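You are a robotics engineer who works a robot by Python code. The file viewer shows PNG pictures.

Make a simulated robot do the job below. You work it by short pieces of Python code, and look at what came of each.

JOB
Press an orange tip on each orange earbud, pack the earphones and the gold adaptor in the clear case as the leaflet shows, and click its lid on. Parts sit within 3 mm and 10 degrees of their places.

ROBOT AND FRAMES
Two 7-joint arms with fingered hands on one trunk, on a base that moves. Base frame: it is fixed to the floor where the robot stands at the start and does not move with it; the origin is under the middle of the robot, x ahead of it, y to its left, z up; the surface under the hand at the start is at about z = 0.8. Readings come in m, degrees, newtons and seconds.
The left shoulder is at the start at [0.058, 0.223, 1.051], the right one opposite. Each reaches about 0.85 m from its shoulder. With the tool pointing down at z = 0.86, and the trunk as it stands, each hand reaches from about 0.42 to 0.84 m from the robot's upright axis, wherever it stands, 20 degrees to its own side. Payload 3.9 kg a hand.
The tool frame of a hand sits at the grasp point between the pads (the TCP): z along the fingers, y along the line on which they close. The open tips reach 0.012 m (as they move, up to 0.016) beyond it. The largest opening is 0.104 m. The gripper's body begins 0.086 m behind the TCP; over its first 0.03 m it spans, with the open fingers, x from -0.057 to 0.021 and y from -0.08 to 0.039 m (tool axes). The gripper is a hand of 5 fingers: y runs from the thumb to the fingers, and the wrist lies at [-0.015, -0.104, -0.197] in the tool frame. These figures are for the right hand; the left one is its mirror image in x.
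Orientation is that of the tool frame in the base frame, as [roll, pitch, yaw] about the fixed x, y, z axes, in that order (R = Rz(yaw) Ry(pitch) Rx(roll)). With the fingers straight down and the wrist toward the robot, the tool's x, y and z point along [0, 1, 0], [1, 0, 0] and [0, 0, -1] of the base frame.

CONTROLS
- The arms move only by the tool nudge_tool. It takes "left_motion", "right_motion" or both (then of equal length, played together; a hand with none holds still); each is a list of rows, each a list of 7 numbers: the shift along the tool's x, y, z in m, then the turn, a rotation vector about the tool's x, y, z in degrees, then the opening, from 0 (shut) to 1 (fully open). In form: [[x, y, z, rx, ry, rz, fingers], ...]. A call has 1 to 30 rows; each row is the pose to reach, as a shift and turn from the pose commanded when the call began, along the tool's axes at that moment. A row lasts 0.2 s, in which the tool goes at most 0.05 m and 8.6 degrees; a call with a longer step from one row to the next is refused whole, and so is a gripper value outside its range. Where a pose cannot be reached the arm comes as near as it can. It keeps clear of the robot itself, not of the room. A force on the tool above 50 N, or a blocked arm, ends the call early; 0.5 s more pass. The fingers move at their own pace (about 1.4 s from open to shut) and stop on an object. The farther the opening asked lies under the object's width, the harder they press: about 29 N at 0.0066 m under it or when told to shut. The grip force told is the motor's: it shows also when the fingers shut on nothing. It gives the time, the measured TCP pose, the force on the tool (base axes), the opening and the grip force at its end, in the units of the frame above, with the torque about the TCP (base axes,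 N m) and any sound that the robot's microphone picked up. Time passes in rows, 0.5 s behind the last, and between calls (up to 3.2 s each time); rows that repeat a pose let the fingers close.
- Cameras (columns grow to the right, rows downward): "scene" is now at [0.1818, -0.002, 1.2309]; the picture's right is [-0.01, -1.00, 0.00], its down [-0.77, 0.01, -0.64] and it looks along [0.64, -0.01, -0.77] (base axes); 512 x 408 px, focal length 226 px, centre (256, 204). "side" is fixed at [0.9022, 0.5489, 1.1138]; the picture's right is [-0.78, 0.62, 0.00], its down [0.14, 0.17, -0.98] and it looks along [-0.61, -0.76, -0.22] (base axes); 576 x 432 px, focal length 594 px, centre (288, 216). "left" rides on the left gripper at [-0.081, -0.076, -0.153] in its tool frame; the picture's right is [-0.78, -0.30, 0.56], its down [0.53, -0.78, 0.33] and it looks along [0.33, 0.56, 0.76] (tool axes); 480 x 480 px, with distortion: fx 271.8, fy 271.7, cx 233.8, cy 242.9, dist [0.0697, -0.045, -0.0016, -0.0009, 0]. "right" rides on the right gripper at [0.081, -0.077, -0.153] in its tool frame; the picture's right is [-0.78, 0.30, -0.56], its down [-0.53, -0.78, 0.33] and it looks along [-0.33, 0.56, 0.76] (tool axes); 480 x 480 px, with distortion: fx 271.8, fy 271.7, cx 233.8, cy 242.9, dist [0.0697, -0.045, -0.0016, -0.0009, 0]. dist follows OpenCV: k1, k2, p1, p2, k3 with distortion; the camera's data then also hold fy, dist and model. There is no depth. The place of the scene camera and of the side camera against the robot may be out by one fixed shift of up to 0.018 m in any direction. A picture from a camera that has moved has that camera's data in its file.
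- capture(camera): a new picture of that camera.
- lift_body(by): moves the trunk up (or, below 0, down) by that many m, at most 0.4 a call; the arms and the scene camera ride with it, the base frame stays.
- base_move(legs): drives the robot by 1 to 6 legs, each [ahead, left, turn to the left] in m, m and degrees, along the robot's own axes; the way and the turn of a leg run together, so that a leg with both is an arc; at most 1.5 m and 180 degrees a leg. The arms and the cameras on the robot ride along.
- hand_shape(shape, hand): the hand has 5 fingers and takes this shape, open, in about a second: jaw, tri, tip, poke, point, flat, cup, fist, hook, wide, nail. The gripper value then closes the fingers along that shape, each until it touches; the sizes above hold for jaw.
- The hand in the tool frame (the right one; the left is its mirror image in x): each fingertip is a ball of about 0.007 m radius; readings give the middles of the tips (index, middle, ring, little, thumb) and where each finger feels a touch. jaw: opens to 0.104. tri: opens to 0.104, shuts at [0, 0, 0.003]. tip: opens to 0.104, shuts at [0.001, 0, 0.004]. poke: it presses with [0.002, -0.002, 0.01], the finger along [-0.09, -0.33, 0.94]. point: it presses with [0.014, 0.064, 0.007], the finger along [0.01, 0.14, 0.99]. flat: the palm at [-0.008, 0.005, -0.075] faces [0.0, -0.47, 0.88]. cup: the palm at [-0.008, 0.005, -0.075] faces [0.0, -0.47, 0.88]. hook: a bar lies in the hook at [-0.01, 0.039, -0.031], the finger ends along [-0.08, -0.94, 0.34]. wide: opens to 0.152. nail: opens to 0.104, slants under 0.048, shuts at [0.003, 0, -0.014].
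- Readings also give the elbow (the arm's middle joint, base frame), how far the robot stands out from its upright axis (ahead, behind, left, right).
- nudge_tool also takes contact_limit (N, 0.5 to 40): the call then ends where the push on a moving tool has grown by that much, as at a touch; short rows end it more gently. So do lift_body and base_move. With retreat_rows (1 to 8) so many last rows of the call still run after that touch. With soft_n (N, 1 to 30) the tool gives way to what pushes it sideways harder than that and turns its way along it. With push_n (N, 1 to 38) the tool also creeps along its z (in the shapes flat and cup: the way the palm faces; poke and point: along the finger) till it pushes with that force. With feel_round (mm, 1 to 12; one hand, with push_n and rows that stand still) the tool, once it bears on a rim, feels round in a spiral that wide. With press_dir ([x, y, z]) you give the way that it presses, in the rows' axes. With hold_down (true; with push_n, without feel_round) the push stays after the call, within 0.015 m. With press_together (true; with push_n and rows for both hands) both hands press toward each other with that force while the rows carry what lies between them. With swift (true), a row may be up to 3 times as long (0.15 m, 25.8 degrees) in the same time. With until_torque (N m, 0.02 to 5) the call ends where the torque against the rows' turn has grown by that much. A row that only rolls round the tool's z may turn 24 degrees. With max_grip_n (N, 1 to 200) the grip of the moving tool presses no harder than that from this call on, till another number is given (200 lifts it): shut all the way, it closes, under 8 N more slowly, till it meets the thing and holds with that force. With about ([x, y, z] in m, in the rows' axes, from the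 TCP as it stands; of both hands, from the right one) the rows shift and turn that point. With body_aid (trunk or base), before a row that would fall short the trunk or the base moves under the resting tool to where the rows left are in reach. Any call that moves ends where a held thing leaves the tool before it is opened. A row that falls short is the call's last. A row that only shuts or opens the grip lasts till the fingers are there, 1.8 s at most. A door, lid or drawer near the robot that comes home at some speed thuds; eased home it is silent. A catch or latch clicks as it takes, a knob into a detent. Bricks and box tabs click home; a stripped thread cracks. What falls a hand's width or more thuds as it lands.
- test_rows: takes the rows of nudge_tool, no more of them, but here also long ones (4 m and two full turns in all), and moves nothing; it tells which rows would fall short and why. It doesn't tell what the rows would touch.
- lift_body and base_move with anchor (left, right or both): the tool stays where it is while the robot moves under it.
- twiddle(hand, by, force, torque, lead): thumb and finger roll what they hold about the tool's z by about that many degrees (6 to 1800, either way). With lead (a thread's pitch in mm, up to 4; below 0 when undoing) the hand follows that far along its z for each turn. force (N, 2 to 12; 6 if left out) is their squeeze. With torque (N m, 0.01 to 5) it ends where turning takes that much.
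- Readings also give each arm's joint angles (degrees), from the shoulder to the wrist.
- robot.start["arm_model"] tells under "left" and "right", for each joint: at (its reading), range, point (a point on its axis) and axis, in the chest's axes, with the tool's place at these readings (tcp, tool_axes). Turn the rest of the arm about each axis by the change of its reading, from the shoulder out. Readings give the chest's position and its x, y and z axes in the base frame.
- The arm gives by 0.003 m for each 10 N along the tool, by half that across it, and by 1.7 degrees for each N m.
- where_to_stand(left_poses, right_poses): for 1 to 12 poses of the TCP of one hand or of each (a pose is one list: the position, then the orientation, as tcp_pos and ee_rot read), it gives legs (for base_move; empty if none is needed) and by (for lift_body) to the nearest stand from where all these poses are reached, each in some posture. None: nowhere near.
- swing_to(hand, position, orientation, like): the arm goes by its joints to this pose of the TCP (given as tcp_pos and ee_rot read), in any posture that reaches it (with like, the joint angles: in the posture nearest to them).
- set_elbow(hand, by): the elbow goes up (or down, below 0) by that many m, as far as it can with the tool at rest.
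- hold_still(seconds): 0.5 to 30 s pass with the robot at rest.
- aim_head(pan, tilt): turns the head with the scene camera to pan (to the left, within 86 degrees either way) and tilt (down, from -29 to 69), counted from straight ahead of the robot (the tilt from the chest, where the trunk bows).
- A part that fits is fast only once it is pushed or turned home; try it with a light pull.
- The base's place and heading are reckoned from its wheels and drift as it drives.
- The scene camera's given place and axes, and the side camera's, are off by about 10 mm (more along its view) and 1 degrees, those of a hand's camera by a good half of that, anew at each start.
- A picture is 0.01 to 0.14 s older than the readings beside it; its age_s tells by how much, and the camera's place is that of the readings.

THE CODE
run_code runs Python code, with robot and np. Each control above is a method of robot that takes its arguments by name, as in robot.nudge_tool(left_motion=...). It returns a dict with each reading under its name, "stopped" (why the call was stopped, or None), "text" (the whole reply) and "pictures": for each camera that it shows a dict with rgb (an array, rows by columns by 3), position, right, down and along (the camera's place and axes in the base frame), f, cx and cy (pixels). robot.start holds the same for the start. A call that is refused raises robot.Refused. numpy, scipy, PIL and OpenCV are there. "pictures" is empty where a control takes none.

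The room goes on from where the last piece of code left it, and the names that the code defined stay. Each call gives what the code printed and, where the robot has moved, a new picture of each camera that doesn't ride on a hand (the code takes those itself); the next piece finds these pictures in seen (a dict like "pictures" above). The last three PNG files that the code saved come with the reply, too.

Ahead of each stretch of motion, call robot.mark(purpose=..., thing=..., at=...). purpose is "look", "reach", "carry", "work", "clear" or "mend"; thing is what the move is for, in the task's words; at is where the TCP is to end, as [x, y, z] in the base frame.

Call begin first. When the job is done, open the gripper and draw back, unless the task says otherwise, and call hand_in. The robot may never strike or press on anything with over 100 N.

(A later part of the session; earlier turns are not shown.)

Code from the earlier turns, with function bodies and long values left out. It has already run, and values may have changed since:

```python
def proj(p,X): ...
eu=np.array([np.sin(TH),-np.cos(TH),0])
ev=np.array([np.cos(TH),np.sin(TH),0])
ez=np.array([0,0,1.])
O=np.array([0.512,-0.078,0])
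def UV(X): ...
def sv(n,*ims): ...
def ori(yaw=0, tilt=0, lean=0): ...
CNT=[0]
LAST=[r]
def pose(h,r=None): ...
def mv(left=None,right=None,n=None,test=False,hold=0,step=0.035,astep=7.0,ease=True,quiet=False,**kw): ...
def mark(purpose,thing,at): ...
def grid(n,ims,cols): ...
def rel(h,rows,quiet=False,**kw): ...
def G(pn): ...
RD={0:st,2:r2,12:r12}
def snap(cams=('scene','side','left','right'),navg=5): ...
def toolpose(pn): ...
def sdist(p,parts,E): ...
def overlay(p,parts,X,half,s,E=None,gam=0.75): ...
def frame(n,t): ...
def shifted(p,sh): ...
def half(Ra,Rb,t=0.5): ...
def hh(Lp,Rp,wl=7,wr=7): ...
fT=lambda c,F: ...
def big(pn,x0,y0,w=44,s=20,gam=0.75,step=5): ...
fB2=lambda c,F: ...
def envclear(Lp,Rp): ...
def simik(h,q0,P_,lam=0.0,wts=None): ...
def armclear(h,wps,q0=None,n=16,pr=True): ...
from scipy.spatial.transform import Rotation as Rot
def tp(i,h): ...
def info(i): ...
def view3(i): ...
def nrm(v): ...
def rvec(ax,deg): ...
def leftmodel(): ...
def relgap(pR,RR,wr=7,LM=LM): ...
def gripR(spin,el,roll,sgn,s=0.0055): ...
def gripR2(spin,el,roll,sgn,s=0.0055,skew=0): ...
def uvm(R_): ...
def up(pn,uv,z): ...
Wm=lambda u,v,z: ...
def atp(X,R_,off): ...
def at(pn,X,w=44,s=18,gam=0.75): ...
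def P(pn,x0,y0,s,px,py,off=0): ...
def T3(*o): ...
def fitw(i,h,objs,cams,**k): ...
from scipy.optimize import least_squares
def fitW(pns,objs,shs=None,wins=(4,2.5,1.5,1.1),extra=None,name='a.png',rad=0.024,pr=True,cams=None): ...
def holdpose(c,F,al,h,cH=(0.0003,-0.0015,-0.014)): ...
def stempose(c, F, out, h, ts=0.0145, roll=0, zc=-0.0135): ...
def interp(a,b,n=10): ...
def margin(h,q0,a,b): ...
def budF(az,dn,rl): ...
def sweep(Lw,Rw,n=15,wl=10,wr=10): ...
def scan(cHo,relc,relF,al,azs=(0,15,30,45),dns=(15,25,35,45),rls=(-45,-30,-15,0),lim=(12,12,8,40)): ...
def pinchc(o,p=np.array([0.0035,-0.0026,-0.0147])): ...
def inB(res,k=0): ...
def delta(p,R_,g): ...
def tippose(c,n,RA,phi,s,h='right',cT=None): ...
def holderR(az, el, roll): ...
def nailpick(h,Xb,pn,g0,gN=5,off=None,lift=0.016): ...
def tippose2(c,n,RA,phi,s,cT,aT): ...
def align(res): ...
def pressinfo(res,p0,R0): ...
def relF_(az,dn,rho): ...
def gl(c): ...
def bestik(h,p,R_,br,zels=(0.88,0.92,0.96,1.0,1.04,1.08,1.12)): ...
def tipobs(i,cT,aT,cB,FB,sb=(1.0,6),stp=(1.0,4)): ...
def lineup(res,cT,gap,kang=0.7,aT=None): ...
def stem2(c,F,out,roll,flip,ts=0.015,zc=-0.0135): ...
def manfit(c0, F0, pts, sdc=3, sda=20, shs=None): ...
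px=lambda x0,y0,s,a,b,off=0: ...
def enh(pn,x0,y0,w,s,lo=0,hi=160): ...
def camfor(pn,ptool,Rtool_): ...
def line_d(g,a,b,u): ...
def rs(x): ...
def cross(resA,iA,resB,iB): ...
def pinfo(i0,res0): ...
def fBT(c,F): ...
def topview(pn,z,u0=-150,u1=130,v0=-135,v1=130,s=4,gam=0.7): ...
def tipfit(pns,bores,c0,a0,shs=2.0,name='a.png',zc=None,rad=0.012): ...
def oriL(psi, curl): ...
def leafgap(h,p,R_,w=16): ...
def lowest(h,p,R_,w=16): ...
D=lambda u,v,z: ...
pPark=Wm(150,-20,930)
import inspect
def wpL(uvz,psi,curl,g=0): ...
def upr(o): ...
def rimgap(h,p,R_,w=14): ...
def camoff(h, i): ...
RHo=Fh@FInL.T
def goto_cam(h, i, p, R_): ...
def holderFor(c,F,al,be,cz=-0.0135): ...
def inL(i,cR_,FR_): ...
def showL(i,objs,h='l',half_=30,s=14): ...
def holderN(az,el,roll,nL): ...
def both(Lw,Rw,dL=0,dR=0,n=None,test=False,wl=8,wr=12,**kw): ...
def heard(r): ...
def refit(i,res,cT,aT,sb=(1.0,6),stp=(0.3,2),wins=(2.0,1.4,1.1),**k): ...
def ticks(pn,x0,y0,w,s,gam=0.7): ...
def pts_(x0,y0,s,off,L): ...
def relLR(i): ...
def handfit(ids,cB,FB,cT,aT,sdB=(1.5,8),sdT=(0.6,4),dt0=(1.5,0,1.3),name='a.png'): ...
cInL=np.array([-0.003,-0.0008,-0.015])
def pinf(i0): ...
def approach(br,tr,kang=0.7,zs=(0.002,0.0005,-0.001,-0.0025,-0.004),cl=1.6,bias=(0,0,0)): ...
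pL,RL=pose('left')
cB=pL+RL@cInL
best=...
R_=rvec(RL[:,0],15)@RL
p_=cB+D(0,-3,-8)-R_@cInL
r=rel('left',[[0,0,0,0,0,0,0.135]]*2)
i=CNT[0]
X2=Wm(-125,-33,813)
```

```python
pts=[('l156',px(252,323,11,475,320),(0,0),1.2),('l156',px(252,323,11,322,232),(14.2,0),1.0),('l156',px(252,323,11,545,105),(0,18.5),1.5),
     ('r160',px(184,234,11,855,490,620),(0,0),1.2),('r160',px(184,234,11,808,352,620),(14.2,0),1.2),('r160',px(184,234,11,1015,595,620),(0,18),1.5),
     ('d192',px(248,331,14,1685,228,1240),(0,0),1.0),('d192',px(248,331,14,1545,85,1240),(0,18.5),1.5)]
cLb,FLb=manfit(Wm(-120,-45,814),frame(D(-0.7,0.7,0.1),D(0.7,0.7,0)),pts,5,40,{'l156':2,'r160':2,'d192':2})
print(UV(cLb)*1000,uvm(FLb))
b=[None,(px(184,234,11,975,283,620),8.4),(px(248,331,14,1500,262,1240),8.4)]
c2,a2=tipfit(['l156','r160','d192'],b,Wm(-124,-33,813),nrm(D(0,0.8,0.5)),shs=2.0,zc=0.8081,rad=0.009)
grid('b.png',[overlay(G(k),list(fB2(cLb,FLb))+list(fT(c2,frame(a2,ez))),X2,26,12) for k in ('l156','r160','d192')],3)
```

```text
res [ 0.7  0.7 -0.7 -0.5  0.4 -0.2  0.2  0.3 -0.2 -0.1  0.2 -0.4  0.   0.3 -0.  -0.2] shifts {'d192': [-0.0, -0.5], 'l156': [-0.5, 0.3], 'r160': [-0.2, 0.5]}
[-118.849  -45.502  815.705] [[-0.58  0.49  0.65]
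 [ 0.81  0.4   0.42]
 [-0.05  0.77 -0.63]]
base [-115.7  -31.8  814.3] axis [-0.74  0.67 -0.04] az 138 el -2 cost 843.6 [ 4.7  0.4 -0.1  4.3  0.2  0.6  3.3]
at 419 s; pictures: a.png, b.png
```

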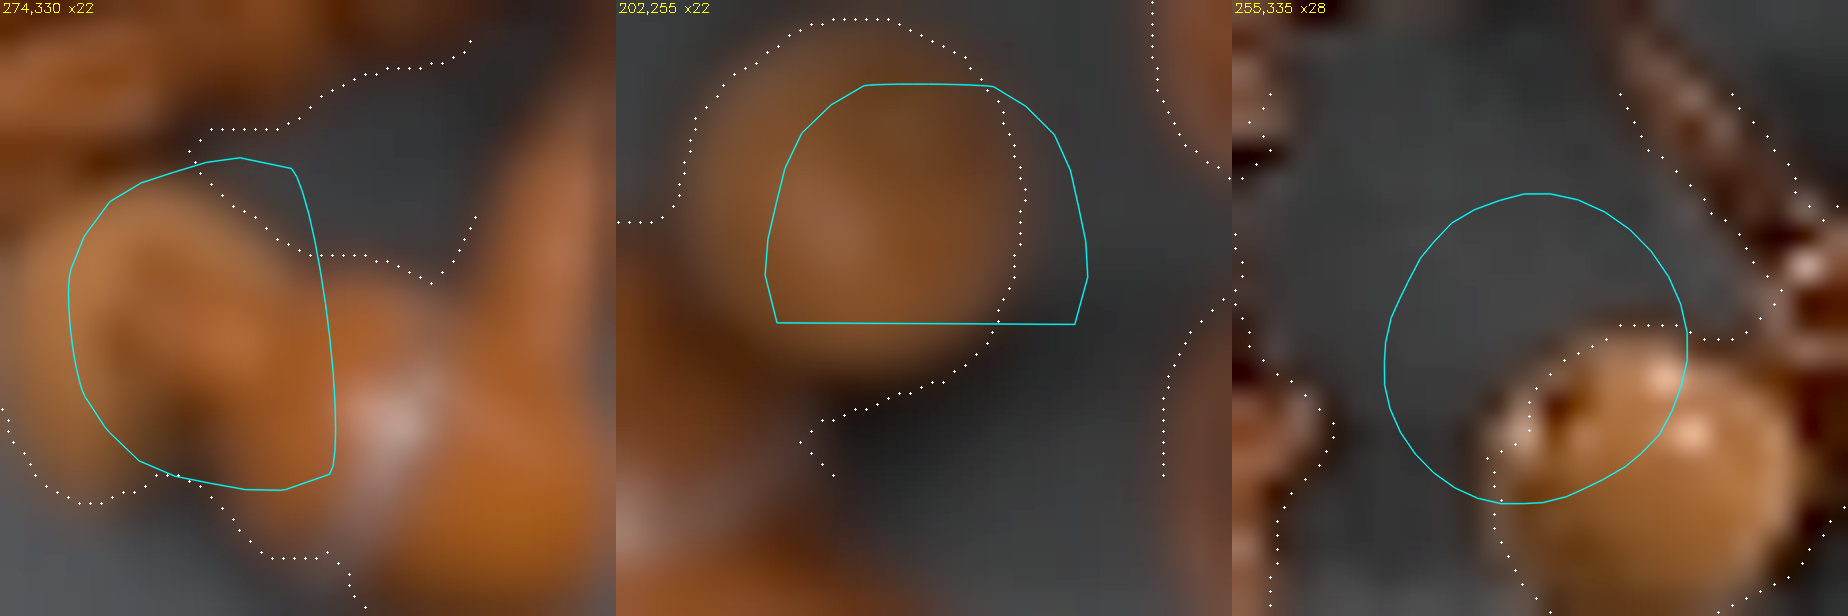

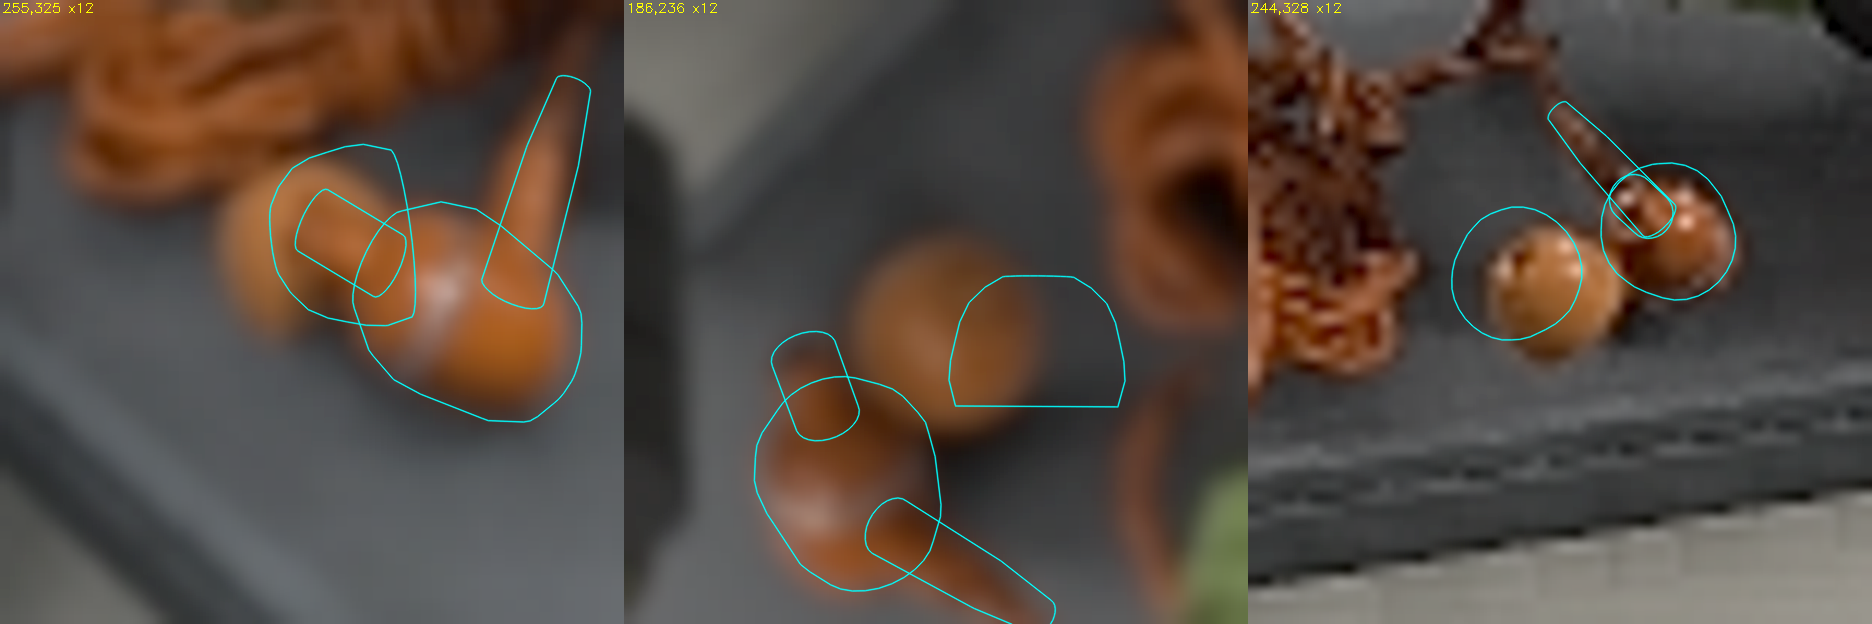

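```python
def tipman(obs,c0,a0,zc=0.8081,shs=1.0,name='a.png'):
    F0=frame(a0,np.array([0.3,0.2,1.]))
    def un(x):
        a=Rot.from_rotvec(np.radians(x[3]*F0[:,1]+x[4]*F0[:,2])).as_matrix()@a0
        return c0+x[:3]/1000,a,[shifted(G(o[0]),x[5+2*j:7+2*j]) for j,o in enumerate(obs)]
    def rs(x):
        c,a,pp=un(x); parts=list(fT(c,frame(a,np.array([0.3,0.2,1.])))); r_=[x[:3]/5,x[3:5]/60,x[5:]/shs]
        for p,o in zip(pp,obs):
            r_.append((sdist(p,parts,o[1])-0.3)/0.5)
            if o[2] is not None: r_.append((proj(p,c+o[3]*a/1000)[0]-o[2])/0.4)
        if zc: r_.append([(parts[0][:,2].min()-zc)*1000/0.6])
        return np.concatenate(r_)
    z=least_squares(rs,np.zeros(5+2*len(obs)),loss='soft_l1'); c,a,pp=un(z.x)
    print('base',(UV(c)*1000).round(1),'axis',UV(a+O).round(2),'az %.0f el %.0f'%(np.degrees(np.arctan2(a@ev,a@eu)),np.degrees(np.arcsin(a[2]))),'cost %.1f'%z.cost,z.x[5:].round(1))
    if name: grid(name,[overlay(p,list(fT(c,frame(a,np.array([0.3,0.2,1.])))),c+0.003*a,16,18,o[1]) for p,o in zip(pp,obs)],len(pp))
    return c,a
obs=[('d192',pts_(248,331,14,1240,[(1463,300),(1480,245),(1540,222),(1600,245),(1622,295),(1590,355),(1535,380),(1485,355)]),px(248,331,14,1500,262,1240),8.4),
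     ('r160',pts_(184,234,11,620,[(850,320),(880,255),(940,235),(1000,265),(1025,325),(1000,395),(945,425),(885,400)]),px(184,234,11,975,283,620),8.4),
     ('l156',pts_(252,323,11,0,[(232,250),(255,190),(310,165),(365,185),(390,215),(245,300),(290,335),(325,315)]),None,0)]
c2,a2=tipman(obs,Wm(-124,-33,812),nrm(D(-0.3,0.6,0.6)))
```

```text
base [-123.7  -34.3  813.1] axis [0.04 0.78 0.63] az 87 el 39 cost 11.0 [-0.2 -0.3  0.6 -0.4  0.4  1.9]
at 419 s; pictures: a.png
```

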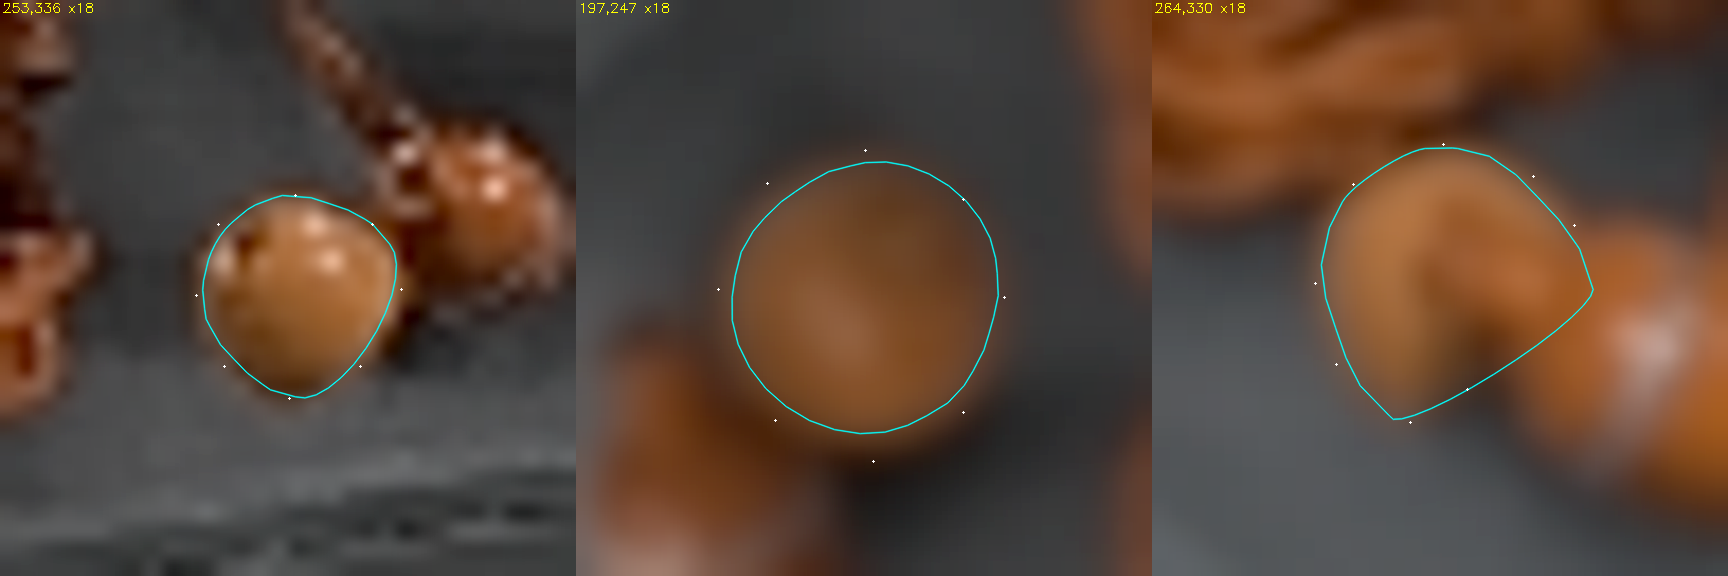

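```python
import time
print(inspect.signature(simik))
P14=cLb+0.0145*FLb[:,1]
def rightAt(P_,yaw,lean,tilt):
    R_=ori(yaw); R_=rvec(R_[:,0],lean)@R_; R_=rvec(R_[:,1],tilt)@R_
    return P_-R_@np.array([0.0035,-0.0025,-0.009]),R_
for lean in (-20,0,20):
  for tilt in (-25,0,25):
    p_,R_=rightAt(P14,26,lean,tilt); lo=lowest('right',p_,R_,11)
    print(lean,tilt,(R_.T@FLb).T[:2].round(2).tolist(),{k:v[2] for k,v in lo.items() if v[2]<835})
```

```text
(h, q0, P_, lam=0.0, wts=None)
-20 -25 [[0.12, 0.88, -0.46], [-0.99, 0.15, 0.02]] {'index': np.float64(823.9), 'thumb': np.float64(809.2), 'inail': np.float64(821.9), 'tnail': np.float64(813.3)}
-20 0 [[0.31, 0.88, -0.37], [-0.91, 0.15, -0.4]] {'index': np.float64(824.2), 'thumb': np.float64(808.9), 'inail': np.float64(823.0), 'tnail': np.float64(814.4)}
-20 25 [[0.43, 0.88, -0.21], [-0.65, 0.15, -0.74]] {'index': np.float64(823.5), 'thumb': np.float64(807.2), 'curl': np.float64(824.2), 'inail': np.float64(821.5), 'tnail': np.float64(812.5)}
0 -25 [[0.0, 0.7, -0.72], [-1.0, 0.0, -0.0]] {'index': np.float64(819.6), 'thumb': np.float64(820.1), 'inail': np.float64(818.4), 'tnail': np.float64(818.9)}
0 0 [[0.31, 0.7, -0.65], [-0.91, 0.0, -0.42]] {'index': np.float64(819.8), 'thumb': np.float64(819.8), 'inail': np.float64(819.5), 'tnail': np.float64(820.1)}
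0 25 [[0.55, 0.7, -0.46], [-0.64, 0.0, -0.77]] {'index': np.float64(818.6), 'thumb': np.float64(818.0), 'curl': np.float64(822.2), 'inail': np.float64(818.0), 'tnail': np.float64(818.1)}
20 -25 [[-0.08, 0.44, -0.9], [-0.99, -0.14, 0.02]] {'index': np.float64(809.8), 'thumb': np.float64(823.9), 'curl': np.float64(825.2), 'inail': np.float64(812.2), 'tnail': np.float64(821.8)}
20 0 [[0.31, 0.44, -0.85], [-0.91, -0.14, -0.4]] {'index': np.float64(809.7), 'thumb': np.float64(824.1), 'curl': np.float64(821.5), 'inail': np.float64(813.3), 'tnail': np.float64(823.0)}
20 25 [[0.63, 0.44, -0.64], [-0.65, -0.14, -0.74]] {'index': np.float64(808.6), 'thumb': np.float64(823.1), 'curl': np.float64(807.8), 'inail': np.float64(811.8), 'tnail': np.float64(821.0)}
at 419 s; pictures: none, as the robot has not moved
```

```python
pK,RK=rightAt(P14,26,-16,-35); FK=RK.T@FLb; cK=np.array([0.0045,-0.0028,-0.0086])-0.0135*FK[:,1]
print(FK.T.round(2),cK*1000, envclear((Wm(-200,0,950),RHo),(pK,RK)))
pR,RR=pose('right'); pL,RL=pose('left'); qR=LAST[0]['right_joint angles']; qL=LAST[0]['left_joint angles']
m=margin('right',qR,(pR,RR),(pK,RK)); print(m); qK=m[3]
# best left grip angle against the right fingers
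for al in (-35,-25,-15,0,15,25,35):
    H=holderFor(cK,FK,al,0,-0.0145); print(al,hh(H,(np.zeros(3),np.eye(3)),8,0)[:2],hh(H,(np.zeros(3),np.eye(3)),14,0)[:1])
```

```text
[[ 0.    0.85 -0.53]
 [-0.97  0.12  0.19]
 [ 0.22  0.51  0.83]] [ 17.66   -4.432 -11.129] -3
(np.float64(-1.8805604902509572), np.float64(-1.8805604902509572), np.float64(102.49321877910295), array([  84.449,   -2.515,  -92.889,   92.716,   16.961, -116.881,   68.92 ]))
-35 [(np.float64(-0.5), 'Linail-Rinail'), (np.float64(0.4), 'Lindex-Rinail')] [(np.float64(-0.7), 'Linail-Rinail')]
-25 [(np.float64(1.0), 'Linail-Rinail'), (np.float64(1.7), 'Linail-Rindex')] [(np.float64(1.1), 'Linail-Rinail')]
-15 [(np.float64(0.2), 'Ltnail-Rthumb'), (np.float64(1.4), 'Lthumb-Rthumb')] [(np.float64(0.6), 'Ltnail-Rthumb')]
0 [(np.float64(-3.9), 'Lthumb-Rthumb'), (np.float64(-2.5), 'Ltnail-Rthumb')] [(np.float64(-4.9), 'Lthumb-Rthumb')]
15 [(np.float64(-17.3), 'Lpalm-Rcam'), (np.float64(-7.4), 'Lthumb-Rthumb')] [(np.float64(-17.3), 'Lpalm-Rcam')]
25 [(np.float64(-34.6), 'Lpalm-Rcam'), (np.float64(-9.3), 'Lthumb-Rthumb')] [(np.float64(-34.6), 'Lpalm-Rcam')]
35 [(np.float64(-29.6), 'Lpalm-Rcam'), (np.float64(-22.2), 'Lpalm-Rpalm')] [(np.float64(-29.6), 'Lpalm-Rcam')]
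at 419 s; pictures: none, as the robot has not moved
```

```python
last=None
for k in sorted(RD):
    r_=RD[k]
    if not r_ or 'left_tcp_pos' not in r_ or k>126: continue
    lt,rt=r_.get('left_touch'),r_.get('right_touch')
    if (lt and lt[0] and lt[4]) or (rt and rt[0] and rt[4]):
        if r_['clock']==last: continue
        last=r_['clock']
        pl,Rl=pose('left',r_); pr,Rr=pose('right',r_)
        print(k,r_['clock'],'L' if lt and lt[4] else '-','R' if rt and rt[4] else '-','wL %.1f wR %.1f'%(r_['left_grip_width']*1000,r_['right_grip_width']*1000),'L',(UV(pl)*1000).round(),uvm(Rl)[[0,2]].round(1).tolist(),'R',(UV(pr)*1000).round(),uvm(Rr)[[0,2]].round(1).tolist())
```

```text
8]]
66 145.0 L R wL 7.2 wR 5.4 L [-54. -41. 868.] [[0.0, -0.9, -0.5], [0.8, 0.3, -0.5]] R [-65. -54. 859.] [[-0.8, 0.3, 0.5], [-0.6, -0.1, -0.8]]
67 145.9 L R wL 5.4 wR 5.5 L [-54. -41. 868.] [[0.0, -0.9, -0.5], [0.8, 0.3, -0.5]] R [-64. -54. 859.] [[-0.8, 0.3, 0.5], [-0.6, -0.1, -0.8]]
68 146.2 L R wL 5.4 wR 5.2 L [-54. -41. 868.] [[0.0, -0.9, -0.5], [0.8, 0.3, -0.5]] R [-65. -54. 859.] [[-0.8, 0.3, 0.5], [-0.6, -0.1, -0.8]]
69 147.7 L R wL 7.1 wR 5.2 L [-54. -41. 868.] [[0.0, -0.9, -0.5], [0.8, 0.3, -0.5]] R [-64. -54. 859.] [[-0.8, 0.3, 0.5], [-0.6, -0.1, -0.8]]
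70 149.4 L R wL 7.1 wR 5.2 L [-52. -42. 866.] [[0.0, -0.9, -0.5], [0.8, 0.3, -0.5]] R [-64. -54. 859.] [[-0.8, 0.3, 0.5], [-0.6, -0.1, -0.8]]
71 150.1 L R wL 5.9 wR 5.2 L [-51. -42. 866.] [[0.0, -0.9, -0.5], [0.8, 0.3, -0.5]] R [-64. -54. 859.] [[-0.8, 0.3, 0.5], [-0.6, -0.1, -0.8]]
72 152.4 - R wL 0.0 wR 4.6 L [-63. -34. 875.] [[0.0, -0.9, -0.5], [0.8, 0.3, -0.5]] R [-51. -61. 852.] [[-0.8, 0.3, 0.5], [-0.6, -0.1, -0.8]]
73 155.0 - R wL 17.0 wR 5.8 L [-52. -50. 873.] [[0.2, -0.9, -0.4], [0.9, 0.3, -0.2]] R [-59. -62. 860.] [[-0.8, 0.3, 0.5], [-0.6, -0.1, -0.8]]
74 157.7 L R wL 6.7 wR 5.5 L [-51. -50. 874.] [[0.2, -0.9, -0.4], [0.9, 0.3, -0.2]] R [-59. -62. 860.] [[-0.8, 0.3, 0.5], [-0.6, -0.1, -0.8]]
75 159.0 L R wL 5.5 wR 3.9 L [-49. -53. 877.] [[0.2, -0.9, -0.4], [0.9, 0.3, -0.2]] R [-56. -65. 866.] [[-0.8, 0.3, 0.5], [-0.6, -0.1, -0.8]]
76 160.3 L R wL 5.3 wR 2.6 L [-50. -50. 872.] [[0.2, -0.9, -0.4], [1.0, 0.3, -0.2]] R [-56. -65. 864.] [[-0.8, 0.3, 0.5], [-0.6, -0.1, -0.8]]
78 161.4 L R wL 3.8 wR 2.0 L [-53. -46. 866.] [[0.2, -0.9, -0.4], [1.0, 0.3, -0.2]] R [-56. -66. 864.] [[-0.8, 0.3, 0.5], [-0.6, -0.1, -0.8]]
79 162.7 L R wL 2.5 wR 3.5 L [-55. -46. 876.] [[0.2, -0.9, -0.4], [1.0, 0.3, -0.2]] R [-57. -66. 870.] [[-0.8, 0.3, 0.5], [-0.6, -0.1, -0.8]]
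80 164.2 L - wL 1.4 wR 0.0 L [-57. -43. 890.] [[0.2, -0.9, -0.4], [0.9, 0.3, -0.2]] R [-54. -67. 869.] [[-0.8, 0.3, 0.5], [-0.6, -0.1, -0.8]]
82 169.4 L - wL 1.4 wR 22.5 L [-84. -57. 813.] [[-1.0, 0.0, -0.2], [0.2, 0.0, -1.0]] R [ 34. -47. 876.] [[-0.9, 0.0, 0.4], [-0.4, 0.0, -0.9]]
86 179.9 - R wL 18.1 wR 0.0 L [-193.  -39.  900.] [[-0.7, 0.6, -0.3], [0.7, 0.4, -0.6]] R [-114.  -38.  811.] [[-0.4, -0.9, -0.2], [0.1, 0.2, -1.0]]
87 184.1 - R wL 18.1 wR 0.0 L [-107.  -20.  884.] [[-0.7, 0.5, -0.4], [0.7, 0.4, -0.6]] R [-100.  -14.  857.] [[-0.6, -0.2, 0.8], [-0.5, -0.6, -0.6]]
88 185.2 - R wL 15.2 wR 0.0 L [-101.  -11.  869.] [[-0.8, 0.4, -0.5], [0.7, 0.4, -0.6]] R [-100.  -14.  857.] [[-0.6, -0.2, 0.8], [-0.5, -0.6, -0.6]]
89 187.5 L R wL 7.0 wR 0.0 L [-94.  -9. 864.] [[-0.8, 0.4, -0.5], [0.7, 0.4, -0.6]] R [-100.  -14.  857.] [[-0.6, -0.2, 0.8], [-0.5, -0.6, -0.6]]
90 193.0 L - wL 6.6 wR 15.3 L [-115.   26.  867.] [[-0.6, 0.4, -0.7], [0.6, -0.4, -0.7]] R [-104.  -61.  826.] [[-1.0, -0.2, -0.0], [0.0, -0.0, -1.0]]
91 194.9 L - wL 6.5 wR 15.0 L [-115.   26.  867.] [[-0.6, 0.4, -0.7], [0.6, -0.4, -0.7]] R [-105.  -62.  801.] [[-1.0, -0.2, -0.0], [0.0, 0.0, -1.0]]
92 198.1 L R wL 6.4 wR 6.8 L [-115.   26.  867.] [[-0.6, 0.4, -0.7], [0.6, -0.4, -0.7]] R [-104.  -64.  820.] [[-1.0, -0.2, -0.0], [0.0, 0.0, -1.0]]
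93 201.7 L R wL 5.7 wR 6.7 L [-96.   5. 865.] [[-0.7, 0.1, -0.7], [0.7, -0.1, -0.7]] R [-94.   8. 894.] [[-0.2, -1.0, -0.1], [-0.5, 0.2, -0.8]]
94 203.1 L R wL 5.3 wR 6.7 L [-96.   5. 865.] [[-0.7, 0.1, -0.7], [0.7, -0.1, -0.7]] R [-100.    9.  883.] [[-0.2, -1.0, -0.1], [-0.5, 0.2, -0.8]]
95 204.8 L R wL 5.3 wR 6.4 L [-97.   5. 863.] [[-0.7, 0.1, -0.7], [0.7, -0.1, -0.7]] R [-103.   11.  879.] [[-0.2, -1.0, -0.1], [-0.5, 0.2, -0.8]]
96 206.0 L R wL 5.1 wR 5.9 L [-98.   5. 863.] [[-0.7, 0.1, -0.7], [0.7, -0.1, -0.7]] R [-103.   10.  879.] [[-0.2, -1.0, -0.1], [-0.5, 0.2, -0.8]]
97 207.8 L R wL 5.1 wR 6.0 L [-99.   7. 862.] [[-0.7, 0.1, -0.7], [0.7, -0.1, -0.7]] R [-107.   12.  874.] [[-0.2, -1.0, -0.1], [-0.5, 0.2, -0.8]]
98 209.5 L R wL 4.3 wR 6.6 L [-99.   7. 861.] [[-0.7, 0.1, -0.7], [0.7, -0.1, -0.7]] R [-109.   13.  868.] [[-0.2, -1.0, -0.1], [-0.5, 0.2, -0.8]]
99 213.1 L R wL 6.0 wR 5.6 L [-96.   5. 863.] [[-0.7, 0.1, -0.7], [0.7, -0.1, -0.7]] R [-105.   13.  877.] [[-0.2, -1.0, -0.1], [-0.5, 0.2, -0.8]]
100 214.1 L R wL 6.1 wR 5.6 L [-96.   5. 864.] [[-0.7, 0.1, -0.7], [0.7, -0.1, -0.7]] R [-103.   12.  876.] [[-0.2, -1.0, -0.1], [-0.5, 0.2, -0.8]]
101 215.0 L R wL 6.0 wR 5.1 L [-97.   5. 863.] [[-0.7, 0.1, -0.7], [0.7, -0.1, -0.7]] R [-102.   11.  881.] [[-0.2, -1.0, -0.1], [-0.5, 0.2, -0.8]]
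102 220.1 L - wL 5.4 wR 14.6 L [-102.  -47.  833.] [[-0.1, -1.0, -0.1], [0.7, 0.0, -0.7]] R [  6.  -5. 923.] [[-0.2, -1.0, -0.1], [-0.5, 0.2, -0.8]]
103 229.3 L - wL 5.1 wR 15.5 L [-96. -11. 864.] [[-0.7, 0.1, -0.8], [0.7, -0.1, -0.7]] R [-79.  79. 830.] [[-0.4, -0.9, -0.0], [0.0, 0.0, -1.0]]
104 231.6 L - wL 5.1 wR 14.9 L [-96. -11. 864.] [[-0.7, 0.1, -0.8], [0.7, -0.1, -0.7]] R [-79.  79. 801.] [[-0.4, -0.9, 0.0], [-0.0, 0.0, -1.0]]
105 234.3 L R wL 5.1 wR 6.2 L [-96. -11. 864.] [[-0.7, 0.1, -0.8], [0.7, -0.1, -0.7]] R [-79.  79. 820.] [[-0.4, -0.9, -0.0], [0.0, 0.0, -1.0]]
106 236.8 L R wL 5.1 wR 6.3 L [-96. -11. 864.] [[-0.7, 0.1, -0.8], [0.7, -0.1, -0.7]] R [-95. -17. 892.] [[-0.2, -1.0, -0.1], [-0.5, 0.2, -0.8]]
107 237.1 L R wL 5.1 wR 6.3 L [-96. -11. 864.] [[-0.7, 0.1, -0.8], [0.7, -0.1, -0.7]] R [-95. -16. 892.] [[-0.2, -1.0, -0.1], [-0.5, 0.2, -0.8]]
108 238.2 L R wL 5.2 wR 6.3 L [-96. -11. 864.] [[-0.7, 0.1, -0.8], [0.7, -0.1, -0.7]] R [-98.  -8. 883.] [[-0.2, -1.0, -0.1], [-0.5, 0.2, -0.9]]
109 239.9 L R wL 5.2 wR 5.9 L [-96. -11. 864.] [[-0.7, 0.1, -0.8], [0.7, -0.1, -0.7]] R [-103.   -8.  878.] [[-0.2, -1.0, -0.1], [-0.5, 0.2, -0.9]]
110 240.9 L R wL 3.9 wR 5.0 L [-96. -12. 864.] [[-0.7, 0.1, -0.8], [0.7, -0.1, -0.7]] R [-104.   -7.  876.] [[-0.2, -1.0, -0.1], [-0.5, 0.2, -0.9]]
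111 242.0 L R wL 3.6 wR 5.5 L [-96. -12. 864.] [[-0.7, 0.1, -0.8], [0.7, -0.1, -0.7]] R [-104.   -8.  874.] [[-0.2, -1.0, -0.1], [-0.5, 0.2, -0.9]]
112 244.0 L R wL 1.6 wR 6.7 L [-97. -11. 861.] [[-0.7, 0.1, -0.8], [0.7, -0.1, -0.7]] R [-108.   -6.  869.] [[-0.2, -1.0, -0.1], [-0.4, 0.2, -0.9]]
113 245.1 L R wL 2.3 wR 4.6 L [-95. -13. 864.] [[-0.7, 0.1, -0.8], [0.7, -0.1, -0.7]] R [-104.   -6.  874.] [[-0.2, -1.0, -0.1], [-0.4, 0.2, -0.9]]
114 246.2 L R wL 2.3 wR 4.3 L [-97. -12. 864.] [[-0.7, 0.1, -0.8], [0.7, -0.1, -0.7]] R [-104.   -7.  877.] [[-0.2, -1.0, -0.1], [-0.4, 0.2, -0.9]]
115 247.7 L R wL 2.0 wR 3.3 L [-97. -12. 864.] [[-0.7, 0.1, -0.7], [0.7, -0.1, -0.7]] R [-99.  -6. 881.] [[-0.2, -1.0, -0.1], [-0.4, 0.2, -0.9]]
116 248.5 L R wL 0.8 wR 3.3 L [-97. -12. 864.] [[-0.7, 0.1, -0.7], [0.7, -0.1, -0.7]] R [-99.  -6. 880.] [[-0.2, -1.0, -0.1], [-0.4, 0.2, -0.9]]
117 251.5 L R wL 0.0 wR 4.1 L [-97. -12. 864.] [[-0.7, 0.1, -0.7], [0.7, -0.1, -0.7]] R [-71.  73. 814.] [[-0.4, -0.9, 0.0], [-0.0, 0.0, -1.0]]
118 254.3 L - wL 0.0 wR 14.7 L [-97. -12. 864.] [[-0.7, 0.1, -0.8], [0.7, -0.1, -0.7]] R [-71.  73. 804.] [[-0.4, -0.9, 0.0], [-0.0, 0.0, -1.0]]
119 257.5 L - wL 0.0 wR 14.2 L [-90. -13. 864.] [[-0.7, 0.5, -0.5], [0.7, 0.3, -0.6]] R [-86.   6. 860.] [[-0.7, -0.3, 0.7], [-0.3, -0.8, -0.6]]
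121 259.1 L - wL 0.0 wR 14.2 L [-89. -13. 864.] [[-0.7, 0.5, -0.6], [0.7, 0.3, -0.6]] R [-96. -19. 847.] [[-0.7, -0.3, 0.7], [-0.3, -0.8, -0.6]]
122 261.3 L R wL 0.1 wR 0.0 L [-89. -13. 865.] [[-0.7, 0.5, -0.6], [0.7, 0.3, -0.6]] R [-95. -17. 848.] [[-0.7, -0.3, 0.7], [-0.3, -0.8, -0.6]]
123 263.2 - R wL 16.9 wR 0.0 L [-89. -13. 864.] [[-0.7, 0.5, -0.6], [0.7, 0.3, -0.6]] R [-95. -18. 848.] [[-0.7, -0.3, 0.7], [-0.3, -0.8, -0.6]]
124 264.3 - R wL 14.7 wR 0.0 L [-94.  -9. 861.] [[-0.7, 0.5, -0.6], [0.7, 0.3, -0.6]] R [-95. -17. 848.] [[-0.7, -0.3, 0.7], [-0.3, -0.8, -0.6]]
125 266.4 L R wL 7.9 wR 0.0 L [-94.  -8. 858.] [[-0.7, 0.5, -0.6], [0.7, 0.3, -0.6]] R [-95. -17. 849.] [[-0.7, -0.3, 0.7], [-0.3, -0.8, -0.6]]
126 269.3 L - wL 6.9 wR 13.0 L [-94.  -8. 858.] [[-0.7, 0.5, -0.6], [0.7, 0.3, -0.6]] R [-80.  11. 864.] [[-0.7, -0.3, 0.7], [-0.3, -0.8, -0.6]]
at 419 s; pictures: none, as the robot has not moved
```

```python
for lean,tilt in ((-16,-10),(-16,0),(-10,-15)):
    for yaw in (26,40):
        pK,RK=rightAt(P14,yaw,lean,tilt); m=margin('right',qR,(pR,RR),(pK,RK)); print(lean,tilt,yaw,'margin %d %d'%m[:2],m[3].round(),int(envclear((Wm(-200,0,950),RHo),(pK,RK))),(RK.T@FLb).T[:2].round(2).tolist())
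pK,RK=rightAt(P14,26,-14,-12); qK=margin('right',qR,(pR,RR),(pK,RK))[3]
FK=frame(np.array([0.1,0.85,-0.5]),np.array([-0.97,0.12,0.05])); cK=np.array([0.0045,-0.0028,-0.0086])-0.0135*FK[:,1]
anchor=Wm(-96,-18,818); rng=np.random.default_rng(1); sols=[]; t0=time.time()
Rs=Rot.random(6000,random_state=2).as_matrix()
for F_ in Rs:
    R_=F_@FK.T
    if R_[2,2]>0.1 or F_[2,1]>0.5: continue
    c_=anchor+D(0,0,36)-0.0185*F_[:,1]; H=holderFor(c_,F_,-22,0,-0.0145)
    if H[1][2,2]>0.2: continue
    wl=H[1]@np.array([0.015,-0.104,-0.197]); wr=R_@np.array([-0.015,-0.104,-0.197])
    if wl[2]<-0.02 or wr[2]<-0.02 or wl[1]<0.02 or wr[1]>0.03 or wl[0]>0.1 or wr[0]>0.12: continue
    p_=c_-R_@cK; e=envclear(H,(p_,R_))
    if e<4: continue
    mr=margin('right',qK,(pK,RK),(p_,R_))
    if mr[0]<5 or mr[2]<20: continue
    ml=margin('left',qL,(pL,RL),H)
    if ml[0]<5 or ml[2]<20: continue
    sols.append((min(mr[1],ml[1]),e,F_,c_,mr,ml))
print(len(sols),time.time()-t0)
for s_ in sorted(sols,key=lambda s:-s[0])[:10]: print(int(s_[0]),int(s_[1]),uvm(s_[2])[:2].tolist(),s_[4][3].round(),s_[5][3].round())
```

```text
-16 -10 26 margin 13 13 [  80.   11.  -85.  107.   18. -101.   78.] 4 [[0.23, 0.85, -0.48], [-0.96, 0.12, -0.24]]
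-16 -10 40 margin 21 27 [ 82.  18. -86. 112.  20. -87.  70.] 4 [[0.05, 0.9, -0.43], [-0.95, -0.09, -0.31]]
-16 0 26 margin 20 22 [ 78.  17. -82. 111.  18. -92.  81.] 4 [[0.31, 0.85, -0.43], [-0.91, 0.12, -0.41]]
-16 0 40 margin 22 30 [ 80.  23. -83. 113.  23. -77.  72.] 4 [[0.13, 0.9, -0.41], [-0.88, -0.09, -0.47]]
-10 -15 26 margin 12 12 [  85.    8.  -87.  102.   28. -103.   77.] 7 [[0.16, 0.8, -0.58], [-0.98, 0.08, -0.17]]
-10 -15 40 margin 21 24 [ 87.  14. -89. 107.  29. -91.  69.] 7 [[-0.01, 0.85, -0.52], [-0.97, -0.14, -0.21]]
34 6.6844940185546875
39 6 [[-0.25, 0.9, 0.35], [0.71, 0.42, -0.57]] [ 71.  27. -59. 103.  55. -73.  72.] [ 61.  35. -47. 105.  75. -73. 131.]
35 8 [[-0.3, 0.93, 0.2], [0.74, 0.36, -0.57]] [ 72.  23. -56.  96.  63. -79.  67.] [ 63.  33. -47. 100.  81. -77. 134.]
34 11 [[-0.28, 0.93, 0.24], [0.68, 0.37, -0.63]] [ 70.  26. -56.  99.  63. -73.  67.] [ 63.  32. -46. 102.  75. -81. 135.]
32 10 [[-0.07, 0.89, 0.45], [0.67, 0.38, -0.64]] [ 67.  30. -61. 111.  41. -66.  86.] [ 64.  34. -50. 104.  73. -75. 121.]
30 17 [[0.07, 0.94, 0.35], [0.65, 0.22, -0.73]] [ 63.  30. -58. 112.  39. -66.  94.] [ 71.  30. -52.  96.  78. -84. 115.]
30 11 [[0.14, 0.91, 0.39], [0.74, 0.16, -0.66]] [ 65.  26. -60. 113.  32. -78. 100.] [ 72.  33. -55.  92.  88. -78. 104.]
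29 8 [[0.05, 0.96, 0.26], [0.81, 0.12, -0.58]] [ 69.  22. -56. 106.  44. -85.  93.] [ 72.  32. -55.  86.  95. -80. 106.]
29 12 [[-0.35, 0.88, 0.31], [0.58, 0.47, -0.66]] [ 70.  28. -57.  98.  68. -65.  59.] [ 59.  29. -43. 108.  63. -86. 143.]
27 5 [[-0.04, 0.78, 0.62], [0.63, 0.5, -0.59]] [ 66.  33. -67. 116.  25. -60.  91.] [ 59.  37. -49. 111.  62. -67. 120.]
26 9 [[0.04, 0.7, 0.71], [0.51, 0.6, -0.62]] [ 62.  37. -69. 117.  10. -46.  98.] [ 55.  34. -47. 117.  46. -72. 121.]
at 419 s; pictures: none, as the robot has not moved
```

```python
pK,RK=rightAt(P14,38,-13,-10); print(lowest('right',pK,RK,11))
for pw,Rw_ in ((Wm(-215,-10,880),oriL(-15,30)),(Wm(-200,0,870),oriL(-15,40)),(Wm(-195,-30,890),RHo),(Wm(-200,10,860),oriL(-10,25))):
    print(UV(pw)*1000,hh((pw,Rw_),(pK,RK),14,11)[:1],hh((pw,Rw_),(pK+[0,0,0.025],RK),14,11)[:1],envclear((pw,Rw_),(pPark,RR)),margin('left',qL,(pL,RL),(pw,Rw_))[:3])
pw,Rw_=Wm(-200,0,870),oriL(-15,40)
Lw=[(pL+[0,0,0.022],RL,0.135),(Wm(-130,-25,862),half(RL,Rw_),0.15),(pw,Rw_,0.15)]
Rw=[(Wm(-60,-15,895),half(RR,RK),0.13),(pK+[0,0,0.02],RK,0.11)]
both(Lw,Rw,dR=5,test=True); armclear('right',Rw); armclear('left',Lw)
```

```text
{'index': [-115.0, -30.0, np.float64(822.8)], 'thumb': [-87.0, -64.0, np.float64(813.1)], 'curl': [-100.0, -32.0, np.float64(839.1)], 'palm': [-125.0, -46.0, np.float64(889.4)], 'cam': [-124.0, -190.0, np.float64(911.2)], 'inail': [-115.0, -33.0, np.float64(821.3)], 'tnail': [-99.0, -54.0, np.float64(815.8)]}
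[-215.  -10.  880.] [(np.float64(71.0), 'Linail-Rindex')] [(np.float64(65.5), 'Linail-Rindex')] 60 (np.float64(26.908724873097512), np.float64(53.502909944894974), np.float64(120.42399318428104))
[-200.    0.  870.] [(np.float64(59.1), 'Linail-Rindex')] [(np.float64(54.3), 'Linail-Rindex')] 58 (np.float64(27.45765227325745), np.float64(50.27064216391756), np.float64(118.37173183851284))
[-195.  -30.  890.] [(np.float64(52.3), 'Linail-Rindex')] [(np.float64(48.9), 'Linail-Rindex')] 60 (np.float64(25.083303350039472), np.float64(25.083303350039472), np.float64(102.72383128575206))
[-200.   10.  860.] [(np.float64(56.5), 'Ltnail-Rindex')] [(np.float64(54.3), 'Lthumb-Rindex')] 58 (np.float64(27.024622024139305), np.float64(57.54587538419489), np.float64(118.35656892016152))
14 hands [50, 44, 47, 51, 59, 61, 61, 62, 64, 63, 57, 53, 52, 54] Lindex-Rinail
env [16, 27, 29, 32, 38, 46, 51, 55, 57, 59, 59, 46, 34, 25]
every row is in reach
right forearm-table min 127 (row 15) end 127 | margin min 20 end 25 | elbow z end 0.989 [ 88.  16. -87. 110.  29. -89.  73.]
left forearm-table min 120 (row 0) end 159 | margin min 23 end 51 | elbow z end 0.975 [ 81.  40. -65.  75. 112. -62.   2.]
at 419 s; pictures: scene, side
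```

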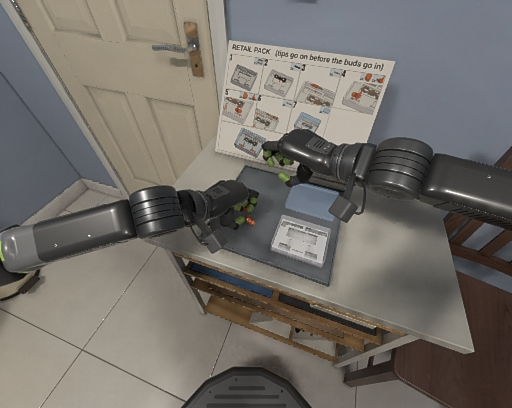

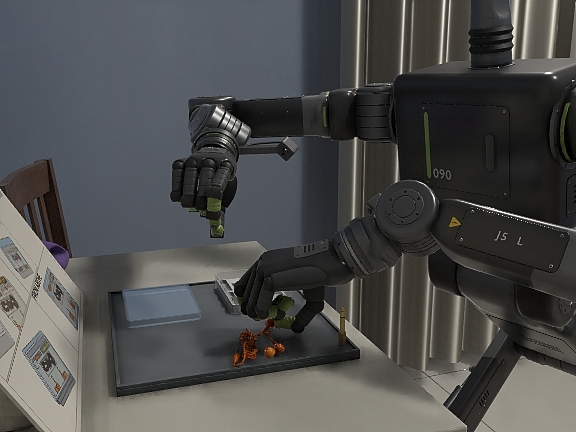

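```python
pw,Rw_=Wm(-195,-10,862),oriL(-10,25)
Lw=[(pL+[0,0,0.022],RL,0.135),(Wm(-130,-28,860),half(RL,Rw_),0.15),(pw,Rw_,0.15)]
both(Lw,Rw,dR=5,test=True)
mark('reach','left earbud',pK)
r=both(Lw,Rw,dR=5)
snap(navg=8); i=CNT[0]
sv('b.png',at('r%d'%i,P14,80,8,0.65),at('l%d'%i,P14,70,9,0.65),at('d%d'%i,P14,60,10,0.65))
```

```text
14 hands [52, 46, 45, 49, 55, 55, 53, 52, 54, 53, 51, 47, 44, 45] Lindex-Rindex
env [13, 23, 28, 29, 34, 41, 49, 53, 54, 56, 57, 46, 34, 25]
every row is in reach
stopped: None | clock 422.5 | {"left joints allow a turn about the tool's z of": [90.0, -150.0], "right joints allow a turn about the tool's z of": [100.0, -220.0], 'stops so far': 1}
left uvz [-195.076   -7.969  860.8  ] rot [-179.6, 25.2, 59.2] F [-0.3, -0.8, -0.8] T [0.01, 0.01, 0.0] w 0.0147 gf 0.0 idx [-0.0025, 0.0153, -0.0124] th [-0.0028, -0.0162, -0.0151] q [83.0, 43.2, -68.7, 89.6, 91.8, -58.2, 17.8]
right uvz [-106.153  -34.232  833.1  ] rot [166.8, 9.8, 105.2] F [-0.3, 0.5, 0.5] T [-0.02, 0.02, 0.01] w 0.0126 gf 0.1 idx [0.0025, 0.0128, -0.0145] th [0.002, -0.0136, -0.0151] q [88.3, 16.3, -88.2, 110.8, 28.5, -89.3, 73.5]
snap 193
at 423 s; pictures: scene, side, b.png
```

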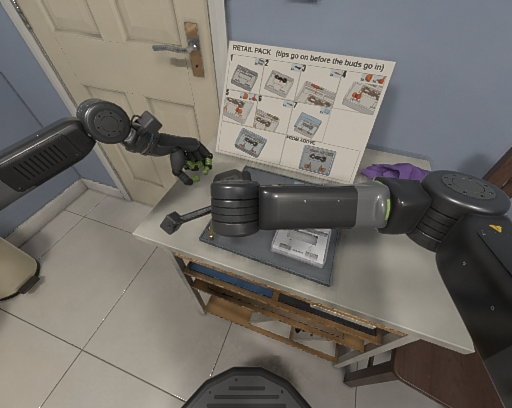

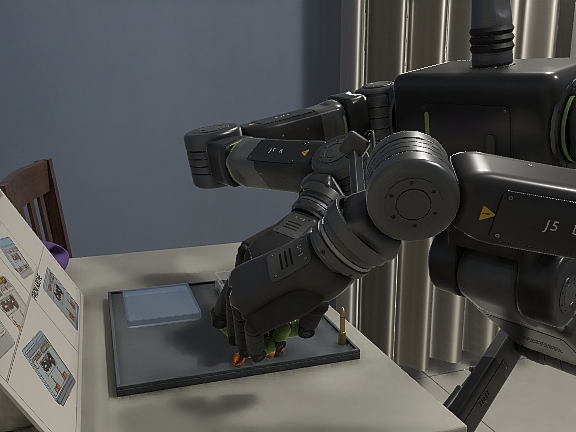

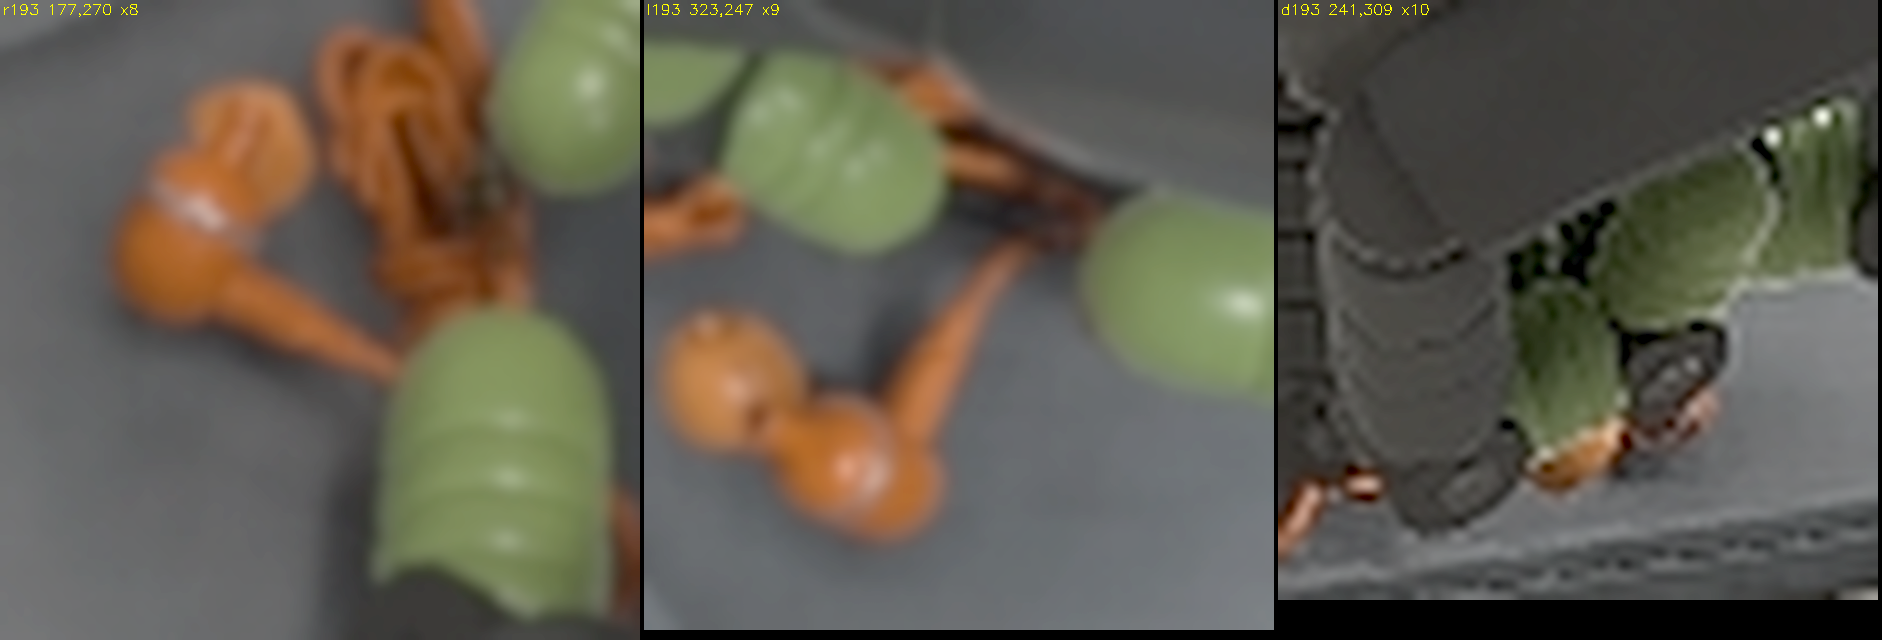

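```python
pts=[('r193',px(177,270,8,180,252),(0,0),0.8),('r193',px(177,270,8,250,108),(14.2,0),1.0),('r193',px(177,270,8,372,362),(0,18.5),1.0),
     ('l193',px(323,247,9,875,478,644),(0,0),0.8),('l193',px(323,247,9,757,417,644),(14.2,0),0.6),('l193',px(323,247,9,985,278,644),(0,18.5),1.2),
     ('d192',px(248,331,14,1685,228,1240),(0,0),1.0),('d192',px(248,331,14,1545,85,1240),(0,18.5),1.5)]
c,F=manfit(cLb,FLb,pts,3,20,{'r193':0.5,'l193':2,'d192':2.5})
print(UV(c)*1000,uvm(F))
o=fitW(['r193','l193'],[(fB2,c,F,0.8,5),(fT,c2,frame(a2,ez),1.5,8)],shs=[0.4,1.5],wins=(2,1.4,1.1))
cLb,FLb=o[0]; pR,RR=toolpose('r193'); print('stem13.5 in R',RR.T@(cLb+0.0135*FLb[:,1]-pR)*1000,(RR.T@FLb).T.round(2))
```

```text
res [-0.8  0.7  0.6 -0.7  0.  -0.6  0.4 -0.7  0.2 -0.3 -0.6  1.2 -0.1  0.3  0.1 -0.4] shifts {'d192': [0.1, -0.3], 'l193': [-1.7, 1.5], 'r193': [0.1, 0.1]}
[-118.127  -45.454  815.563] [[-0.59  0.51  0.62]
 [ 0.8   0.39  0.45]
 [-0.02  0.77 -0.64]]
  fit [-117.8  -45.5  815.6] [[-0.57, 0.52, 0.64], [0.82, 0.4, 0.41]]
  fit [-122.9  -34.7  814. ] [[0.0, 0.76, 0.65], [-0.04, -0.65, 0.76]]
  shifts [-0.1 -0.2  2.4 -1.9]
stem13.5 in R [ 6.005 -6.234  8.608] [[ 0.04  0.89 -0.46]
 [-0.96 -0.1  -0.28]
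 [-0.29  0.45  0.84]]
at 423 s; pictures: a.png
```

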